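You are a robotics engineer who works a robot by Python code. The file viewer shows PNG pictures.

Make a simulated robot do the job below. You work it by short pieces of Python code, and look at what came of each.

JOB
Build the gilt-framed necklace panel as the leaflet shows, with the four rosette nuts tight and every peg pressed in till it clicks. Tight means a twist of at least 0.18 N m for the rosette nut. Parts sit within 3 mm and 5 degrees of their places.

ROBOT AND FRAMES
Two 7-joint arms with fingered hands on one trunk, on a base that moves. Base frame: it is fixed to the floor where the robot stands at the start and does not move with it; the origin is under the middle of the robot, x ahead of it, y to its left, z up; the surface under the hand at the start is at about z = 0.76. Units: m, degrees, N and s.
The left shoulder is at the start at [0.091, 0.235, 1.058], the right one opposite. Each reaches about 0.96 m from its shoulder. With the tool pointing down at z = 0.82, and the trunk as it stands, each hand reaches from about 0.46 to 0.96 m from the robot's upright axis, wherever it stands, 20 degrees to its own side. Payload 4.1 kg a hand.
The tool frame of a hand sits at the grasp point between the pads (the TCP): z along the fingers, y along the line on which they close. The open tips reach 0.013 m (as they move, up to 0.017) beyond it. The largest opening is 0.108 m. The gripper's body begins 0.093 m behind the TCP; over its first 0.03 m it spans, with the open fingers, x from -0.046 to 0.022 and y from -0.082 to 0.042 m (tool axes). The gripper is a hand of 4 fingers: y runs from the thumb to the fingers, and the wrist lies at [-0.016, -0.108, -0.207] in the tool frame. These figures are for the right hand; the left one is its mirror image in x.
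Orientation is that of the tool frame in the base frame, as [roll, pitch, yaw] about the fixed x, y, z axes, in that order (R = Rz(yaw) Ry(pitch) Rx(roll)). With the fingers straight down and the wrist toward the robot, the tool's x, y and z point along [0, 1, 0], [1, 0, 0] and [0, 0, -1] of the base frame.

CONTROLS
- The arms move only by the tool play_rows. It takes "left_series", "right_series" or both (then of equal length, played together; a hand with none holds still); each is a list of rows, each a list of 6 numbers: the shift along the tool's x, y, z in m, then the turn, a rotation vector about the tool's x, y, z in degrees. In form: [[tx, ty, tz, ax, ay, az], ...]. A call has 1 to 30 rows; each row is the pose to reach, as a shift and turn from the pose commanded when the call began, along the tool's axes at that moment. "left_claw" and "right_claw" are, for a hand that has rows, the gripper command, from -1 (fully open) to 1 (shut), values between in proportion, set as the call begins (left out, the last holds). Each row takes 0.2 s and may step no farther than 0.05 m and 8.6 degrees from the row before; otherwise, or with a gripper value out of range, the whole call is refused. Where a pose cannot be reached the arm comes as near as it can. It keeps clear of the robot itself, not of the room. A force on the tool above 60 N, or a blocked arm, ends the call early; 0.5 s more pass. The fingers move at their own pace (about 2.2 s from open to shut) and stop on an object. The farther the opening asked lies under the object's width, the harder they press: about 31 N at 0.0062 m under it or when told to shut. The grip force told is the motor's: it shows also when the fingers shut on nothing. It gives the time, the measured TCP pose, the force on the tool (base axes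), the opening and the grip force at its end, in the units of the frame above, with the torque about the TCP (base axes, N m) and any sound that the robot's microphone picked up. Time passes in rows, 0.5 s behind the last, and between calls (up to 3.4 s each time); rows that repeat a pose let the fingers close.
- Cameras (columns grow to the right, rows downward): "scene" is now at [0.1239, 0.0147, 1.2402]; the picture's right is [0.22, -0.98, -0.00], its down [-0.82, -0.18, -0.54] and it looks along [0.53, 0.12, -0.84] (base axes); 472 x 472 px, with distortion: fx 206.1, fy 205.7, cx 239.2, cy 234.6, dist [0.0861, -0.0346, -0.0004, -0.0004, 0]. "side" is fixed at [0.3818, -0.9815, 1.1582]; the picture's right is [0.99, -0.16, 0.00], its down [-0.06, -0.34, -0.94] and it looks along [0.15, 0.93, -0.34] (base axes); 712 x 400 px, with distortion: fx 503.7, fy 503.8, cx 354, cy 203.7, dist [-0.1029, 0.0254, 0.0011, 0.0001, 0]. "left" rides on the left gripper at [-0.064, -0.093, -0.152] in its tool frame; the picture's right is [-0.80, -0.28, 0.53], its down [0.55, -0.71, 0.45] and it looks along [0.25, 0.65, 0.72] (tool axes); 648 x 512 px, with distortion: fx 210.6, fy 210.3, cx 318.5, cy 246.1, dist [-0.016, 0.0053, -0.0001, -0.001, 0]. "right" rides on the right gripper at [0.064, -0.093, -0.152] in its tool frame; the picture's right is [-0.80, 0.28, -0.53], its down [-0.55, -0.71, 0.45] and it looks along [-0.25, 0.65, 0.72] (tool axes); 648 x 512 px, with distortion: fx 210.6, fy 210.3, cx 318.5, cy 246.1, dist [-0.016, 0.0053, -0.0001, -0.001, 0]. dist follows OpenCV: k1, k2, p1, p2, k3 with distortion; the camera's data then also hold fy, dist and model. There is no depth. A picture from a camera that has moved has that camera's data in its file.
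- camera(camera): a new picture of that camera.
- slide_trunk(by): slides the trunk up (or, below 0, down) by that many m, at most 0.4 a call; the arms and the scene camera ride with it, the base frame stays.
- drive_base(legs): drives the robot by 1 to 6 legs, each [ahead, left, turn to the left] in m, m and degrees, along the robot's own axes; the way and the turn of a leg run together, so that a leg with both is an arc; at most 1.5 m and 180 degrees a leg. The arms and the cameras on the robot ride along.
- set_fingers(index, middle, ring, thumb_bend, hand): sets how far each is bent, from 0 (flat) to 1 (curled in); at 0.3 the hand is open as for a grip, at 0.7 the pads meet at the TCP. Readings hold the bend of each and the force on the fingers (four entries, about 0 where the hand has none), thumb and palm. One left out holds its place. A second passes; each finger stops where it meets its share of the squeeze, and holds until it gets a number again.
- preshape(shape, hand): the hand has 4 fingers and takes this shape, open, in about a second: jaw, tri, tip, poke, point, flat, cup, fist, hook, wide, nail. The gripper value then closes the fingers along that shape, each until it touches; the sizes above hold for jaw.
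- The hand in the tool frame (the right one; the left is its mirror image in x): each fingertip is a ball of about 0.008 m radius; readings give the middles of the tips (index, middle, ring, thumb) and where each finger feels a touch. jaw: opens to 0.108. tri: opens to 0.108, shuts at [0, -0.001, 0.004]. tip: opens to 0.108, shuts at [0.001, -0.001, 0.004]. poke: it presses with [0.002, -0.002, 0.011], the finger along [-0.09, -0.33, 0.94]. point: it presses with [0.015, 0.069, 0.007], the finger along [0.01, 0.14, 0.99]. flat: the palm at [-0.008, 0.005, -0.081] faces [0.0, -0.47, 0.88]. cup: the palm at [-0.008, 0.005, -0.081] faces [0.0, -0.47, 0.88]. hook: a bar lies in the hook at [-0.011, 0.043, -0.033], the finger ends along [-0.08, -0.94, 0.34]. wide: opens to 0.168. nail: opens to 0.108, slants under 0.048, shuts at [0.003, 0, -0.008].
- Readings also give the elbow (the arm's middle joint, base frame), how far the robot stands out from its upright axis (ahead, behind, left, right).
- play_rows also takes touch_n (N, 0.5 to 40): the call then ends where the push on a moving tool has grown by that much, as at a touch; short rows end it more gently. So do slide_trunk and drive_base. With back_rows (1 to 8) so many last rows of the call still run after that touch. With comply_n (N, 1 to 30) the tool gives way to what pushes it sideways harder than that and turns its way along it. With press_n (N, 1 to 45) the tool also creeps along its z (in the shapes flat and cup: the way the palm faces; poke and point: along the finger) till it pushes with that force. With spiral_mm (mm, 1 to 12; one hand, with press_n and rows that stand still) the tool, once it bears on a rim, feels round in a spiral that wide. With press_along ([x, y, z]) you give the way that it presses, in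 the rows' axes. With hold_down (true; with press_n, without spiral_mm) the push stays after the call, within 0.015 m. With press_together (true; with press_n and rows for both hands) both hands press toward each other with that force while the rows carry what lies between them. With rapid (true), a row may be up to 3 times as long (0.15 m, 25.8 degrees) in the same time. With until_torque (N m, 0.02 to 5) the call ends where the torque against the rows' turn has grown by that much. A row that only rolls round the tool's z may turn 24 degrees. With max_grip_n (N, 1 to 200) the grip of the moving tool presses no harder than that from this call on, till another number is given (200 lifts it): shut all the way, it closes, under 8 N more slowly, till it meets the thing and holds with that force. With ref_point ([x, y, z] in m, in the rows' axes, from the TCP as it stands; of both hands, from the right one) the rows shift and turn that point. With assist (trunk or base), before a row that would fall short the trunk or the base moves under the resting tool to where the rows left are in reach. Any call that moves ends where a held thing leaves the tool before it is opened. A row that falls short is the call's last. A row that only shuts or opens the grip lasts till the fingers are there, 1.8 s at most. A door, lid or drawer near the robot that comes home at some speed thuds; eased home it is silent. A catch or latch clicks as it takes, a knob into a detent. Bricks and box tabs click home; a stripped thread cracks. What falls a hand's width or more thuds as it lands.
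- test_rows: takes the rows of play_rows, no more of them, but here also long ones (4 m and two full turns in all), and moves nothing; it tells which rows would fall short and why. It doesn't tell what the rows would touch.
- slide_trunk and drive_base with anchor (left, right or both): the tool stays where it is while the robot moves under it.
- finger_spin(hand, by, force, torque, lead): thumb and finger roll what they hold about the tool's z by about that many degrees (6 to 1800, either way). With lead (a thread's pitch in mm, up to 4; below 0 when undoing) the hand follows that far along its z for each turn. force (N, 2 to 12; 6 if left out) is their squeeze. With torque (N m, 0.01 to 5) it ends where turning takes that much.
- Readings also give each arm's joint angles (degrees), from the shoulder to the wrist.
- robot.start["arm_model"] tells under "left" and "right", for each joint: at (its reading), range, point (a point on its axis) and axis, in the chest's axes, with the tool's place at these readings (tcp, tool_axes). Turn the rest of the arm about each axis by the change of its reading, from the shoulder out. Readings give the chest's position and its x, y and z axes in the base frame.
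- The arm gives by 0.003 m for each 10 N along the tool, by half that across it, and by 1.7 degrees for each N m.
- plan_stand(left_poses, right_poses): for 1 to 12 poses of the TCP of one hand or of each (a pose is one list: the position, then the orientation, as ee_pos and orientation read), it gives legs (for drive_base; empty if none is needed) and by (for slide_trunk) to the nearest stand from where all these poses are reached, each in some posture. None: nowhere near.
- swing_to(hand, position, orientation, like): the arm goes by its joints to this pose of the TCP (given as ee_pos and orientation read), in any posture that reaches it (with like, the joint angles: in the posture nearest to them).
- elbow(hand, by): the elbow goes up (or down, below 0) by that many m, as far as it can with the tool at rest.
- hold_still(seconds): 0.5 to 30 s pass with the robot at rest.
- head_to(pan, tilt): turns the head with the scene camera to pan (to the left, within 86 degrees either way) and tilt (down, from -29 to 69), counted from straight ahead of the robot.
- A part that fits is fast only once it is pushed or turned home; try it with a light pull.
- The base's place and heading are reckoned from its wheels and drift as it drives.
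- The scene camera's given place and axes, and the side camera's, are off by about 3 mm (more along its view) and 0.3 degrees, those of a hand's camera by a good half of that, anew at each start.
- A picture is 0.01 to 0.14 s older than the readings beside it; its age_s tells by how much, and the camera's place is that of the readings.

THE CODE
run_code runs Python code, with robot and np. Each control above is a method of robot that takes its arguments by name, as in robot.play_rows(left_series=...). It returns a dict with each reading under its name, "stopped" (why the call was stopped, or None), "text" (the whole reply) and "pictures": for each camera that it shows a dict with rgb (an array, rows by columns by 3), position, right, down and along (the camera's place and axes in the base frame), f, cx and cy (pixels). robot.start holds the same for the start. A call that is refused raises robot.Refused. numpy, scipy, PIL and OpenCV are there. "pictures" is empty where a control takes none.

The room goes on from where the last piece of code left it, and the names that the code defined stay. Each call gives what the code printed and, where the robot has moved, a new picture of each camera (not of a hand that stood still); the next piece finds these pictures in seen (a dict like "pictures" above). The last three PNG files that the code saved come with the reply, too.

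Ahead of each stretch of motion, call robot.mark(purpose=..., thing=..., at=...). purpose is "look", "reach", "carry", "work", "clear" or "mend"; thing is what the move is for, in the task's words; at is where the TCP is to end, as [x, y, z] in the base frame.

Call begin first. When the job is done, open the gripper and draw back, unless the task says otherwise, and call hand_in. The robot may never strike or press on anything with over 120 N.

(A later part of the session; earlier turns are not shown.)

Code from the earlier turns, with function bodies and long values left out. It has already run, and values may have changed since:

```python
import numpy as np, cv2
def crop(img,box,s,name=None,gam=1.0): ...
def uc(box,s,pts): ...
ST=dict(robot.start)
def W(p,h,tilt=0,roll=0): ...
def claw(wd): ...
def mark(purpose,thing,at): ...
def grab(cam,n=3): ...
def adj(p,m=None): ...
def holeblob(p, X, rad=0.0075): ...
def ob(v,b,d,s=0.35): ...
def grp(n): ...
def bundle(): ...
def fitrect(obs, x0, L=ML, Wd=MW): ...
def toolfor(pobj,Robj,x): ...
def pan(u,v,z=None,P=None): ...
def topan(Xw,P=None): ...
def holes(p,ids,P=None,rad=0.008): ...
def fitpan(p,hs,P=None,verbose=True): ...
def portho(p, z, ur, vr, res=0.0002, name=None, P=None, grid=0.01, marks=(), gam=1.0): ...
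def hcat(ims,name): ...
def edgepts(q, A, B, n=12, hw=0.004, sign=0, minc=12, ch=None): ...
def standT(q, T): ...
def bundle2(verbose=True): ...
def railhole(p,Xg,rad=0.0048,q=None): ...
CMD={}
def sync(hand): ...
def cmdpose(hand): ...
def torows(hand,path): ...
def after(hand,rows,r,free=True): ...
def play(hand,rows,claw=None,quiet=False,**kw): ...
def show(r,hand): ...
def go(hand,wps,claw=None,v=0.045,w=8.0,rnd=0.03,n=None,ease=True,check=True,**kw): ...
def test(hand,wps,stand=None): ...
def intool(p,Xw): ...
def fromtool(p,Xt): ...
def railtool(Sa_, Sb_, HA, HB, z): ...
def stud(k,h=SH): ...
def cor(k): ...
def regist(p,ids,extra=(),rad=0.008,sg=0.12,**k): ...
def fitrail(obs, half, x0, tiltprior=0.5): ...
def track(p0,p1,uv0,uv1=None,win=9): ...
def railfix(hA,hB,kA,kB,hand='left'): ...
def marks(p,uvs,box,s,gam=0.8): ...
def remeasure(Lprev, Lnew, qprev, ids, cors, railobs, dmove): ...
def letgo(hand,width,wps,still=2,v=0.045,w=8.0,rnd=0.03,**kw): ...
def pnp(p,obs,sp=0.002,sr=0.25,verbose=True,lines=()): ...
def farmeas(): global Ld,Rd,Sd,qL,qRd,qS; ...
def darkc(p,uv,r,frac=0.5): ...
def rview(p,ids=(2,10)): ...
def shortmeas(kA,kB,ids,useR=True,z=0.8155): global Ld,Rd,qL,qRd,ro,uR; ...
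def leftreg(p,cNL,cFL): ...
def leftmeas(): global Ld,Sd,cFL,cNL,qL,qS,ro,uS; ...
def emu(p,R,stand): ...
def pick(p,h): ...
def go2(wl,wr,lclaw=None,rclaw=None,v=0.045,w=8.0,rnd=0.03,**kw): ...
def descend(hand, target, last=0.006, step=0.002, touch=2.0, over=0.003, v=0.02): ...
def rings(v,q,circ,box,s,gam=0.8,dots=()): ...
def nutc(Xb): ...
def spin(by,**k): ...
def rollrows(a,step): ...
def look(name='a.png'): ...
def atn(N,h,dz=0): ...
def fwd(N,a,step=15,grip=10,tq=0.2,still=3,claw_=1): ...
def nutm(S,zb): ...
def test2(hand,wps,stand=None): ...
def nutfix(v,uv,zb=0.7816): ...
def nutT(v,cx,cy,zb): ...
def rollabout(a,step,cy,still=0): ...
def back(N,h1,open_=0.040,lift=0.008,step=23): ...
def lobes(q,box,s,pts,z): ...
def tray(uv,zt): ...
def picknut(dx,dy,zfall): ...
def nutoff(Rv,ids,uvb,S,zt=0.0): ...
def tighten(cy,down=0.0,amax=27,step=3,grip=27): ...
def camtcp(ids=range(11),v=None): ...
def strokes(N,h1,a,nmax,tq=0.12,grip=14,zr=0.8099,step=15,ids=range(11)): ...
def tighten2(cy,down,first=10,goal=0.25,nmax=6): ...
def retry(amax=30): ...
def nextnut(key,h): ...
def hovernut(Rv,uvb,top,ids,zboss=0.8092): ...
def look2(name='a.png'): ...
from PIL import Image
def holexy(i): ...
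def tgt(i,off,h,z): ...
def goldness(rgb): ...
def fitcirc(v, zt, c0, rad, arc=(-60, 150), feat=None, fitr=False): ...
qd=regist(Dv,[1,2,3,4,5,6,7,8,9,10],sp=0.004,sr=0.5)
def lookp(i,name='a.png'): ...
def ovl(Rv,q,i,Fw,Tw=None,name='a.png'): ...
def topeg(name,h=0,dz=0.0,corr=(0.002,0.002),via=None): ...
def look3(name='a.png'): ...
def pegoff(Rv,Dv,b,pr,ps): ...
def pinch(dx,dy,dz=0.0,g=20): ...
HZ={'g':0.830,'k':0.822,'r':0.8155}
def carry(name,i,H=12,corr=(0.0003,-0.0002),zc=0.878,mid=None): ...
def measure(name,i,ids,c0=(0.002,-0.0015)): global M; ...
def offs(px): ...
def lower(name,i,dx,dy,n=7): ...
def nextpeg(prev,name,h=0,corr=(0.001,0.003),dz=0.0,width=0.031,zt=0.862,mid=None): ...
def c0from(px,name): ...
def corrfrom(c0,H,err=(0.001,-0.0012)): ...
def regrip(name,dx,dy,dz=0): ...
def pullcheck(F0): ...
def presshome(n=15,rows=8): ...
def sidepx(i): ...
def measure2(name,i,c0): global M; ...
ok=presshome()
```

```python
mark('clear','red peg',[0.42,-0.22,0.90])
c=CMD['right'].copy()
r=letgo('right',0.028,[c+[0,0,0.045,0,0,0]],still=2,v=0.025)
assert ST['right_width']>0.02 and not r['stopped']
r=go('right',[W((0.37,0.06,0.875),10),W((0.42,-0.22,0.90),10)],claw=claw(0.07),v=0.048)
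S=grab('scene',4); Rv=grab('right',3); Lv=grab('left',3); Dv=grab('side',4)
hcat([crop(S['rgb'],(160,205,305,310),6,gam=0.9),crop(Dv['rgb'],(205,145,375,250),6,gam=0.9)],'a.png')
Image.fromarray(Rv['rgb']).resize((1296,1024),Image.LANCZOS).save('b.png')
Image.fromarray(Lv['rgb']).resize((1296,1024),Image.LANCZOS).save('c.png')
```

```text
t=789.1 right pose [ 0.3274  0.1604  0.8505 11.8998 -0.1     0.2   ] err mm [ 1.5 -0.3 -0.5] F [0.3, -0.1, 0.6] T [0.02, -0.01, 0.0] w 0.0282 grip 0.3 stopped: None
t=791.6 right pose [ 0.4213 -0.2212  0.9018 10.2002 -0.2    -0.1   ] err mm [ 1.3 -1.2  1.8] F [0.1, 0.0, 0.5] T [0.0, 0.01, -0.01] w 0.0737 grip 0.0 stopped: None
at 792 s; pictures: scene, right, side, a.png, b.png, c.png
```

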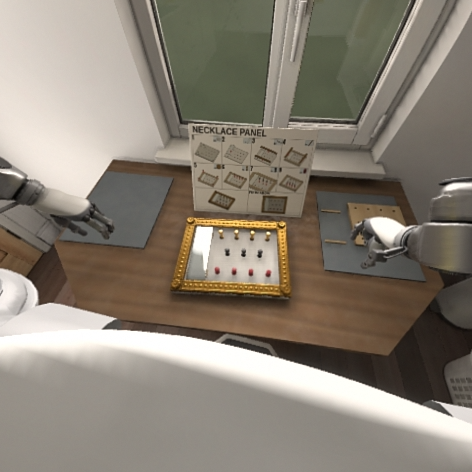

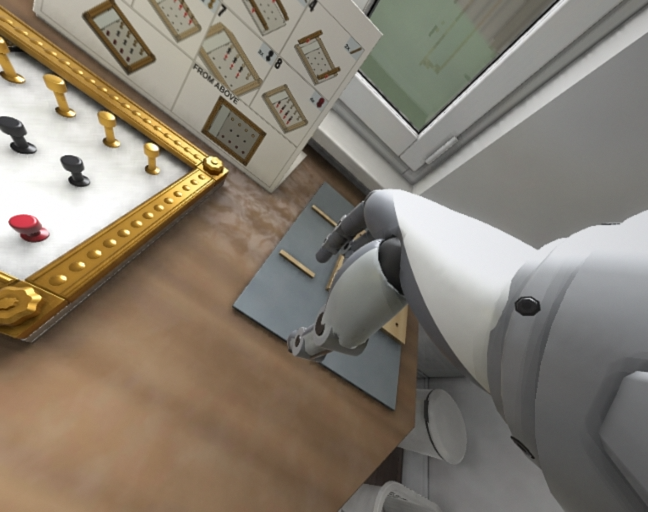

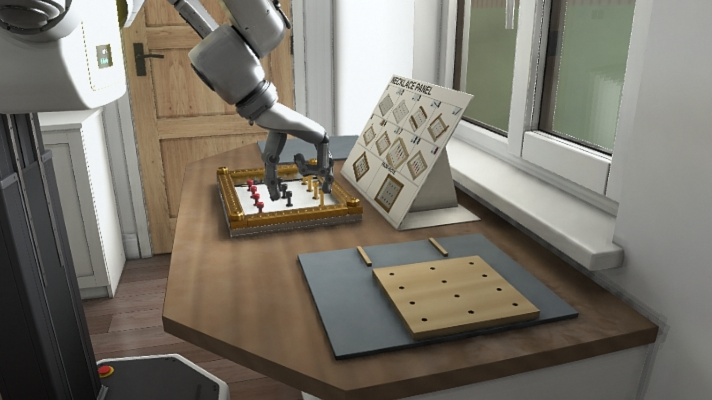

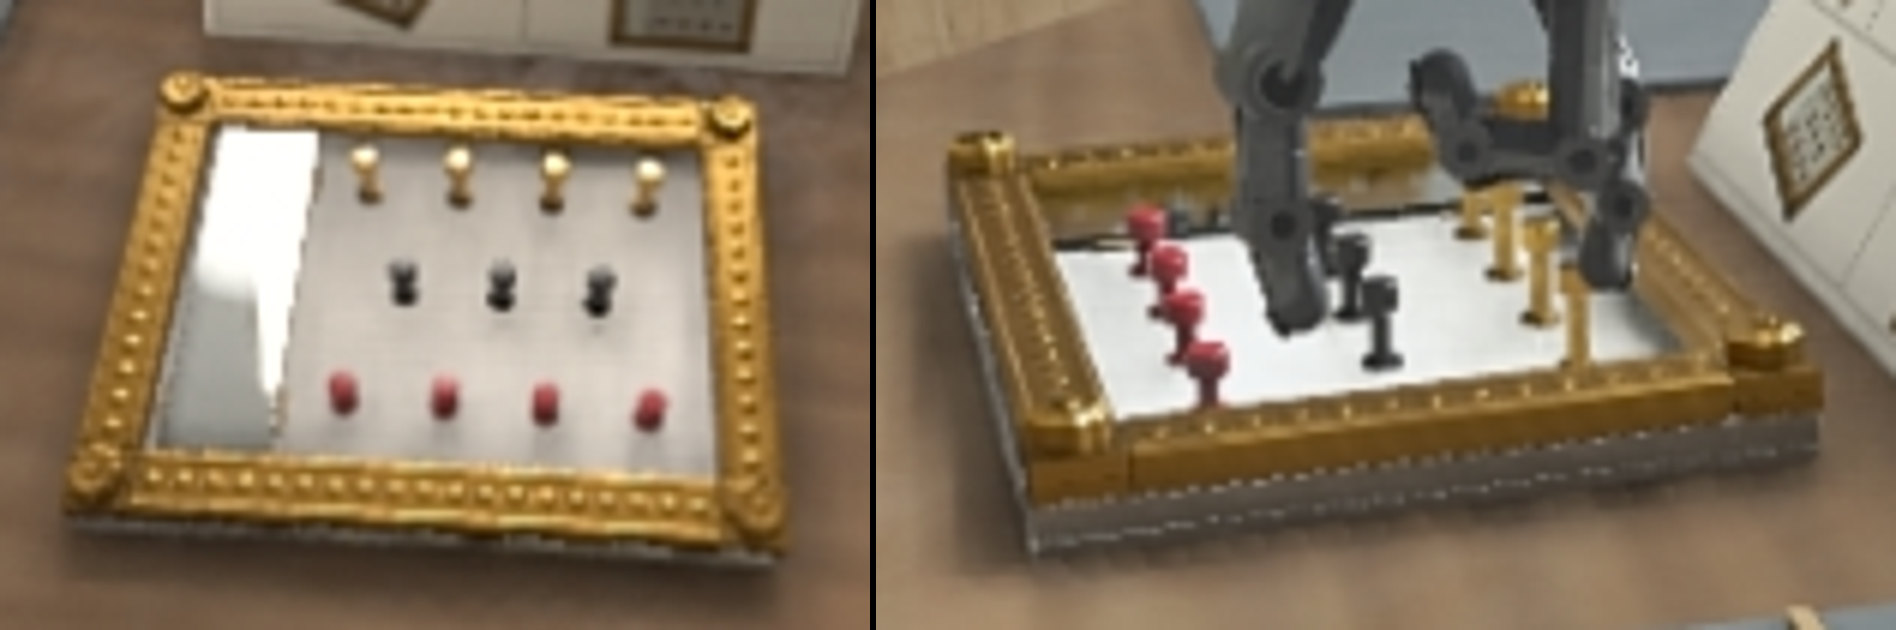

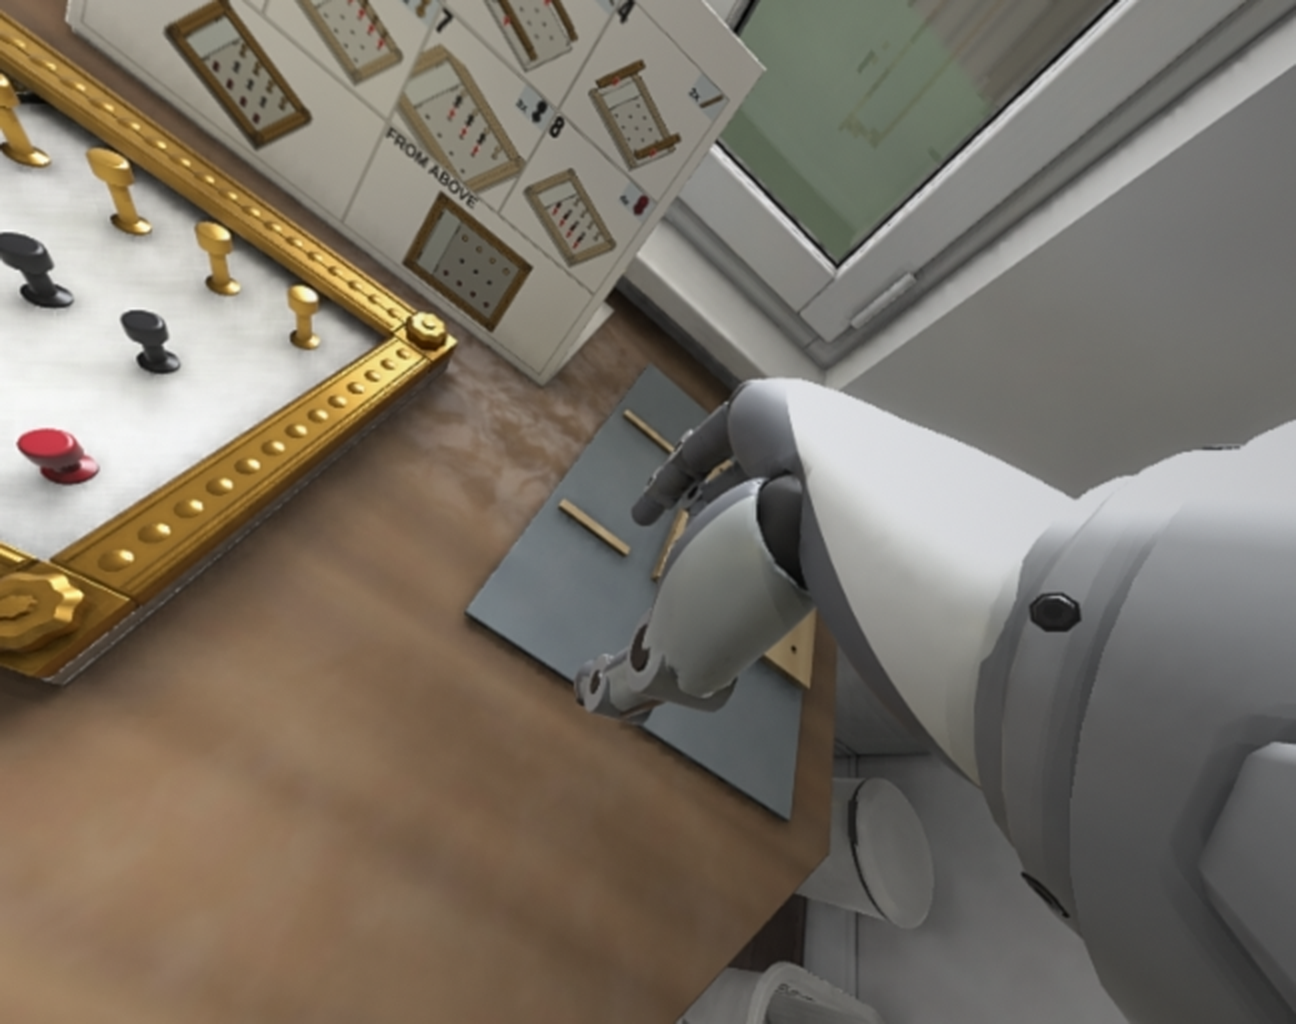

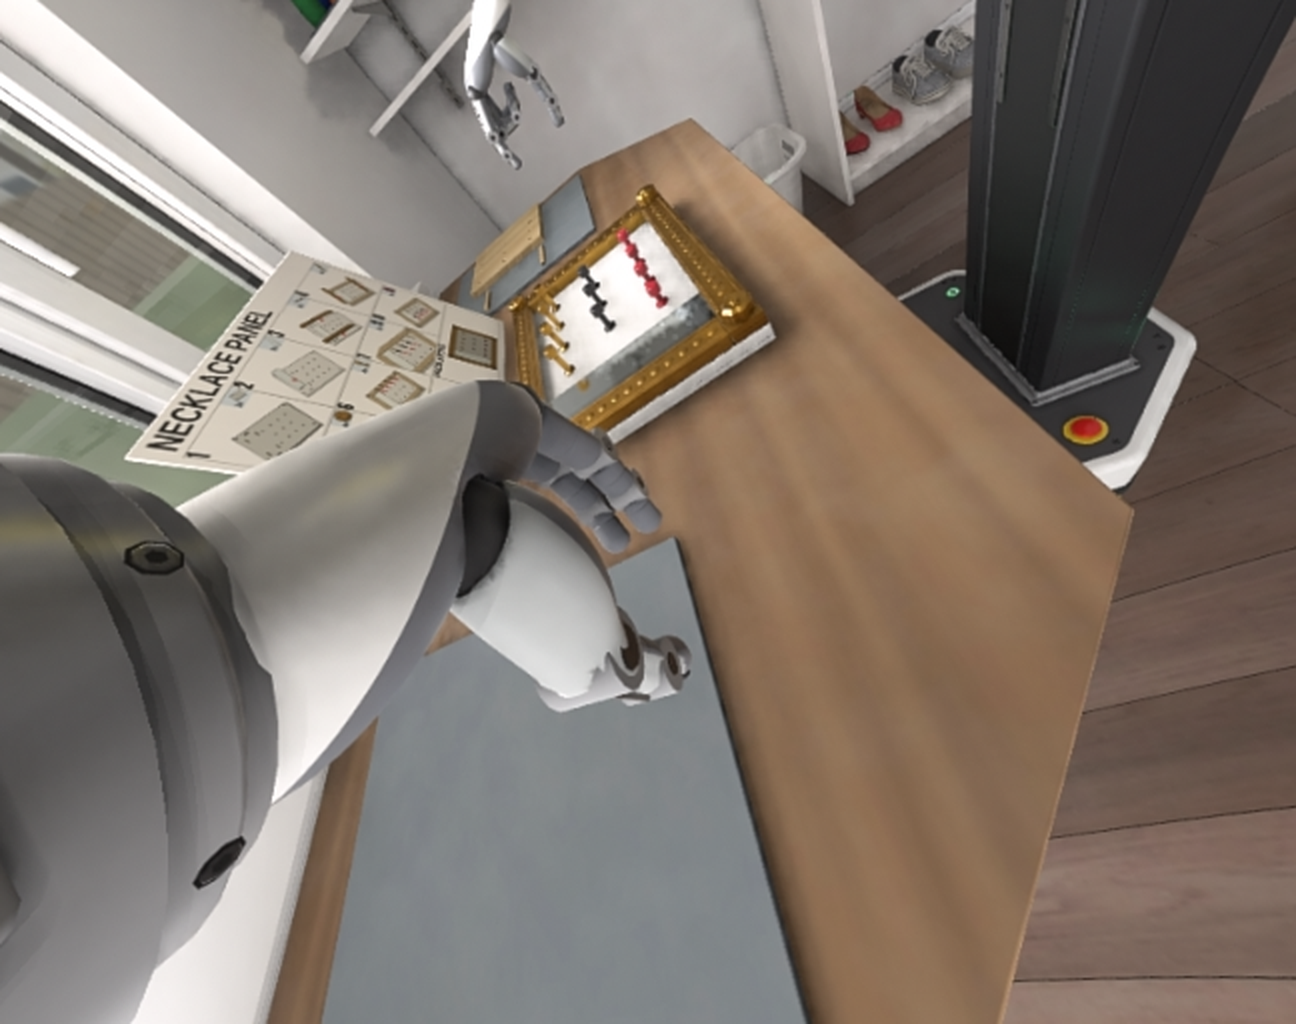

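```python
Hh=[0.040]*4+[0.032]*3+[0.0255]*4
circ=[]
for i in range(11):
    circ+=[(holexy(i)+[0,0,0.001],0.008,(0,255,0)),(holexy(i)+[0,0,Hh[i]],0.0066,(0,255,255))]
a=rings(Dv,qd,circ,np.array((240,160,335,222)),14)
a.save('a.png')
qs=adj(S)
a=rings(S,qs,circ,np.array((185,222,285,285)),13); a.save('b.png')
crop(Rv['rgb'],(180,55,290,175),8,gam=0.8).save('c.png')
```

```text
at 792 s; pictures: a.png, b.png, c.png
```

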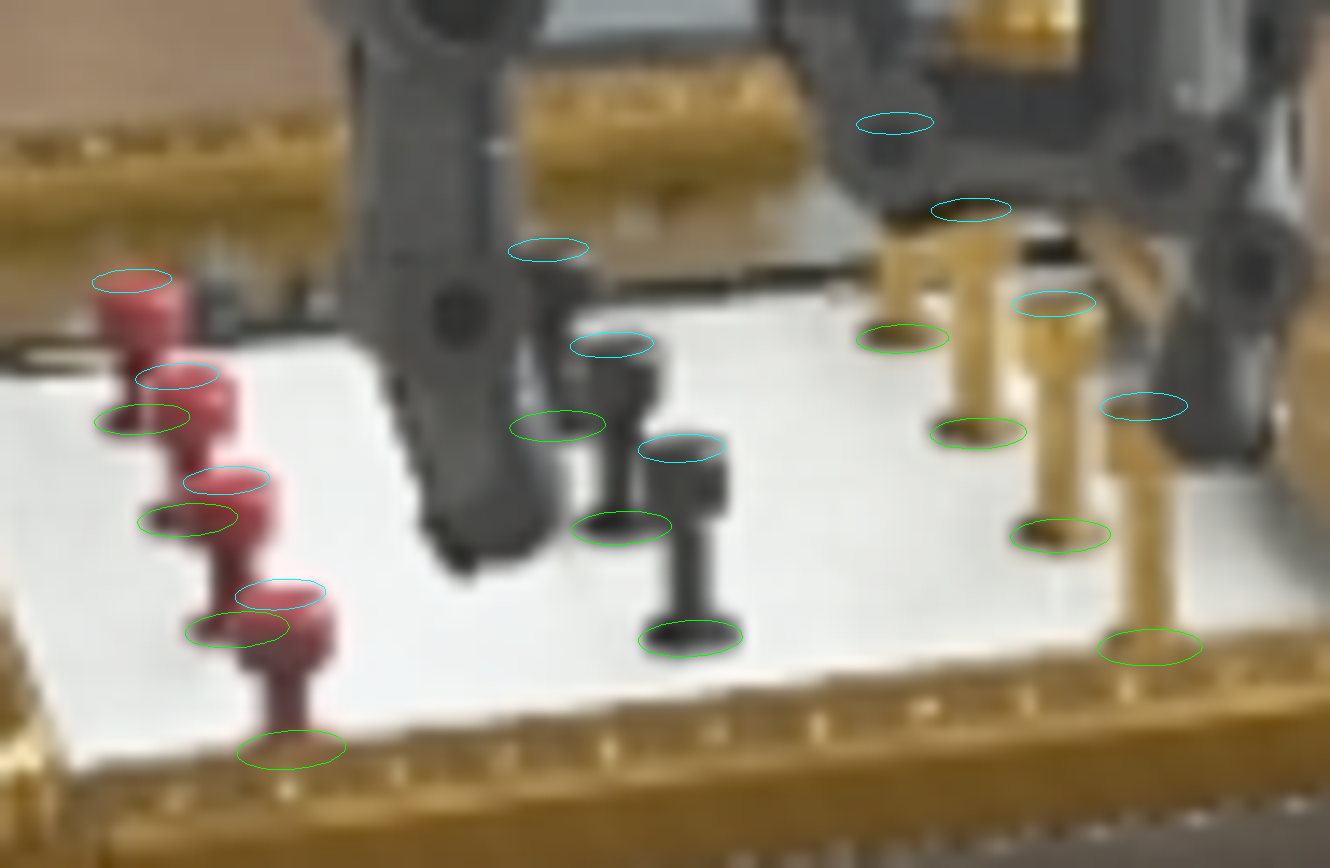

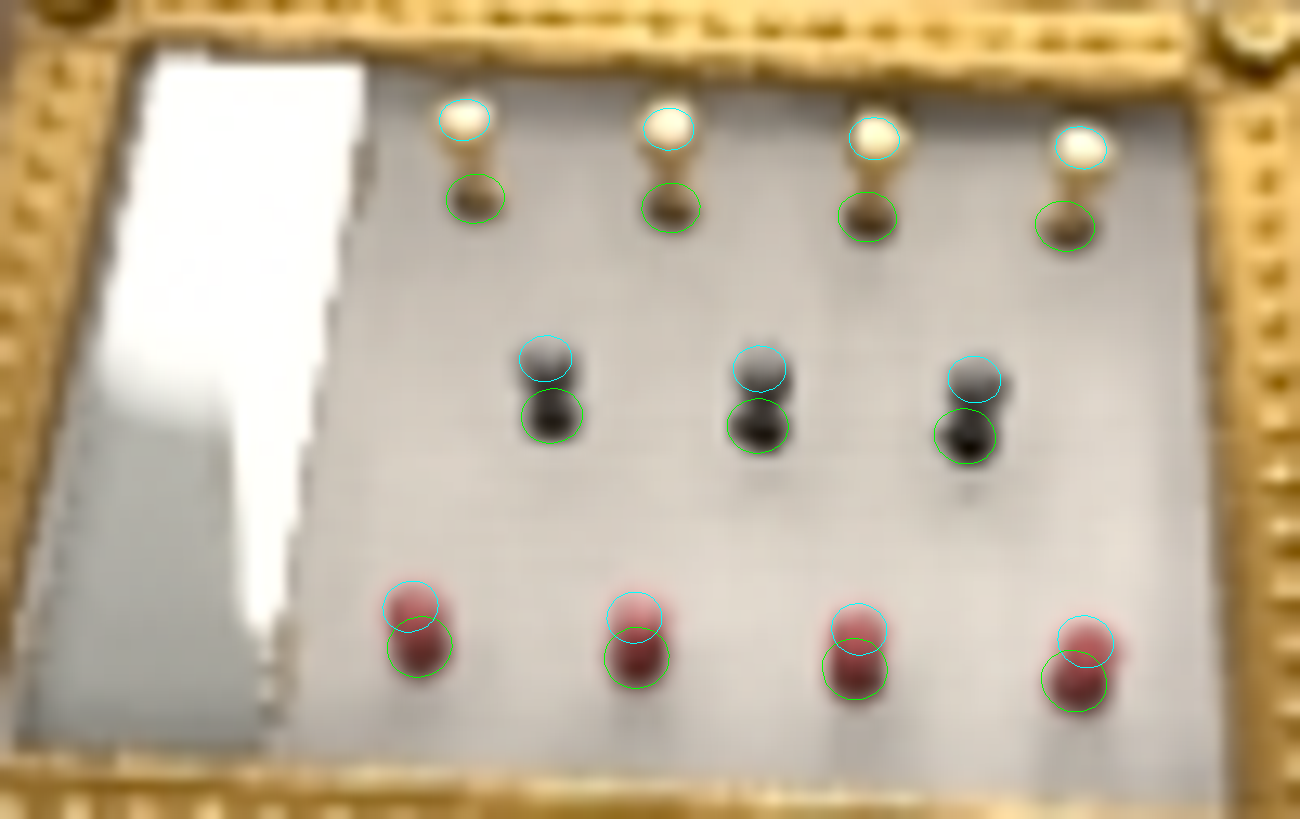

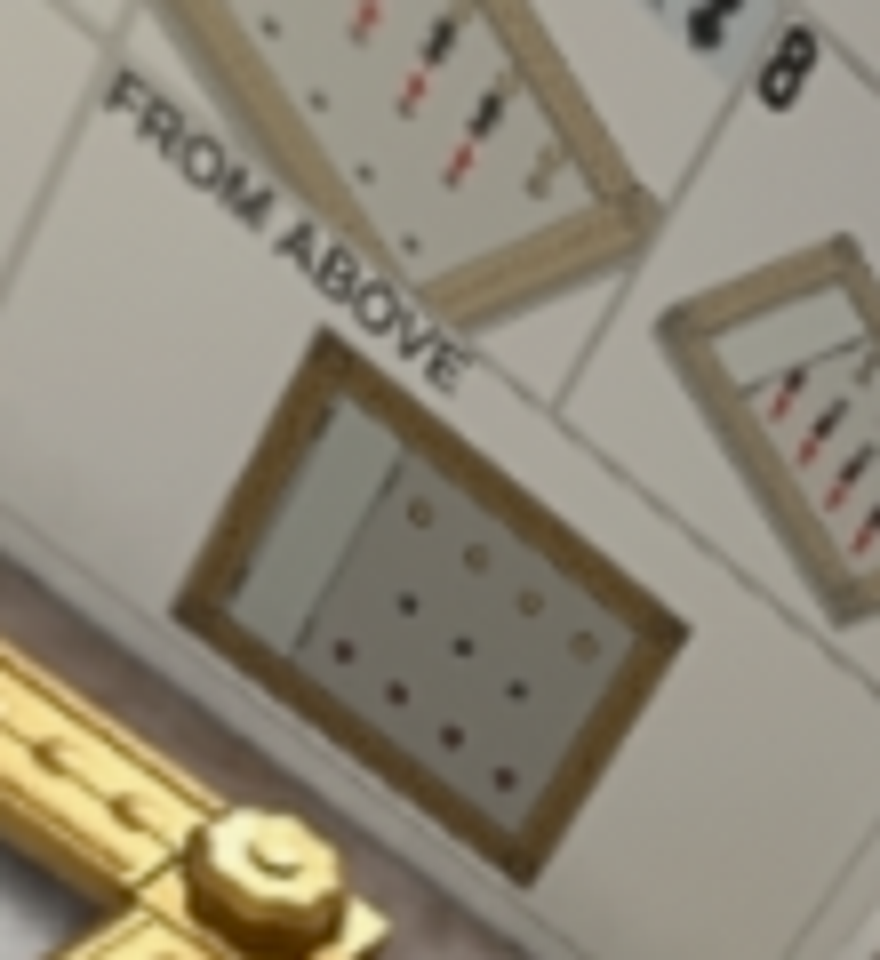

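Request:
hand_in()

```text
Handed in.
```

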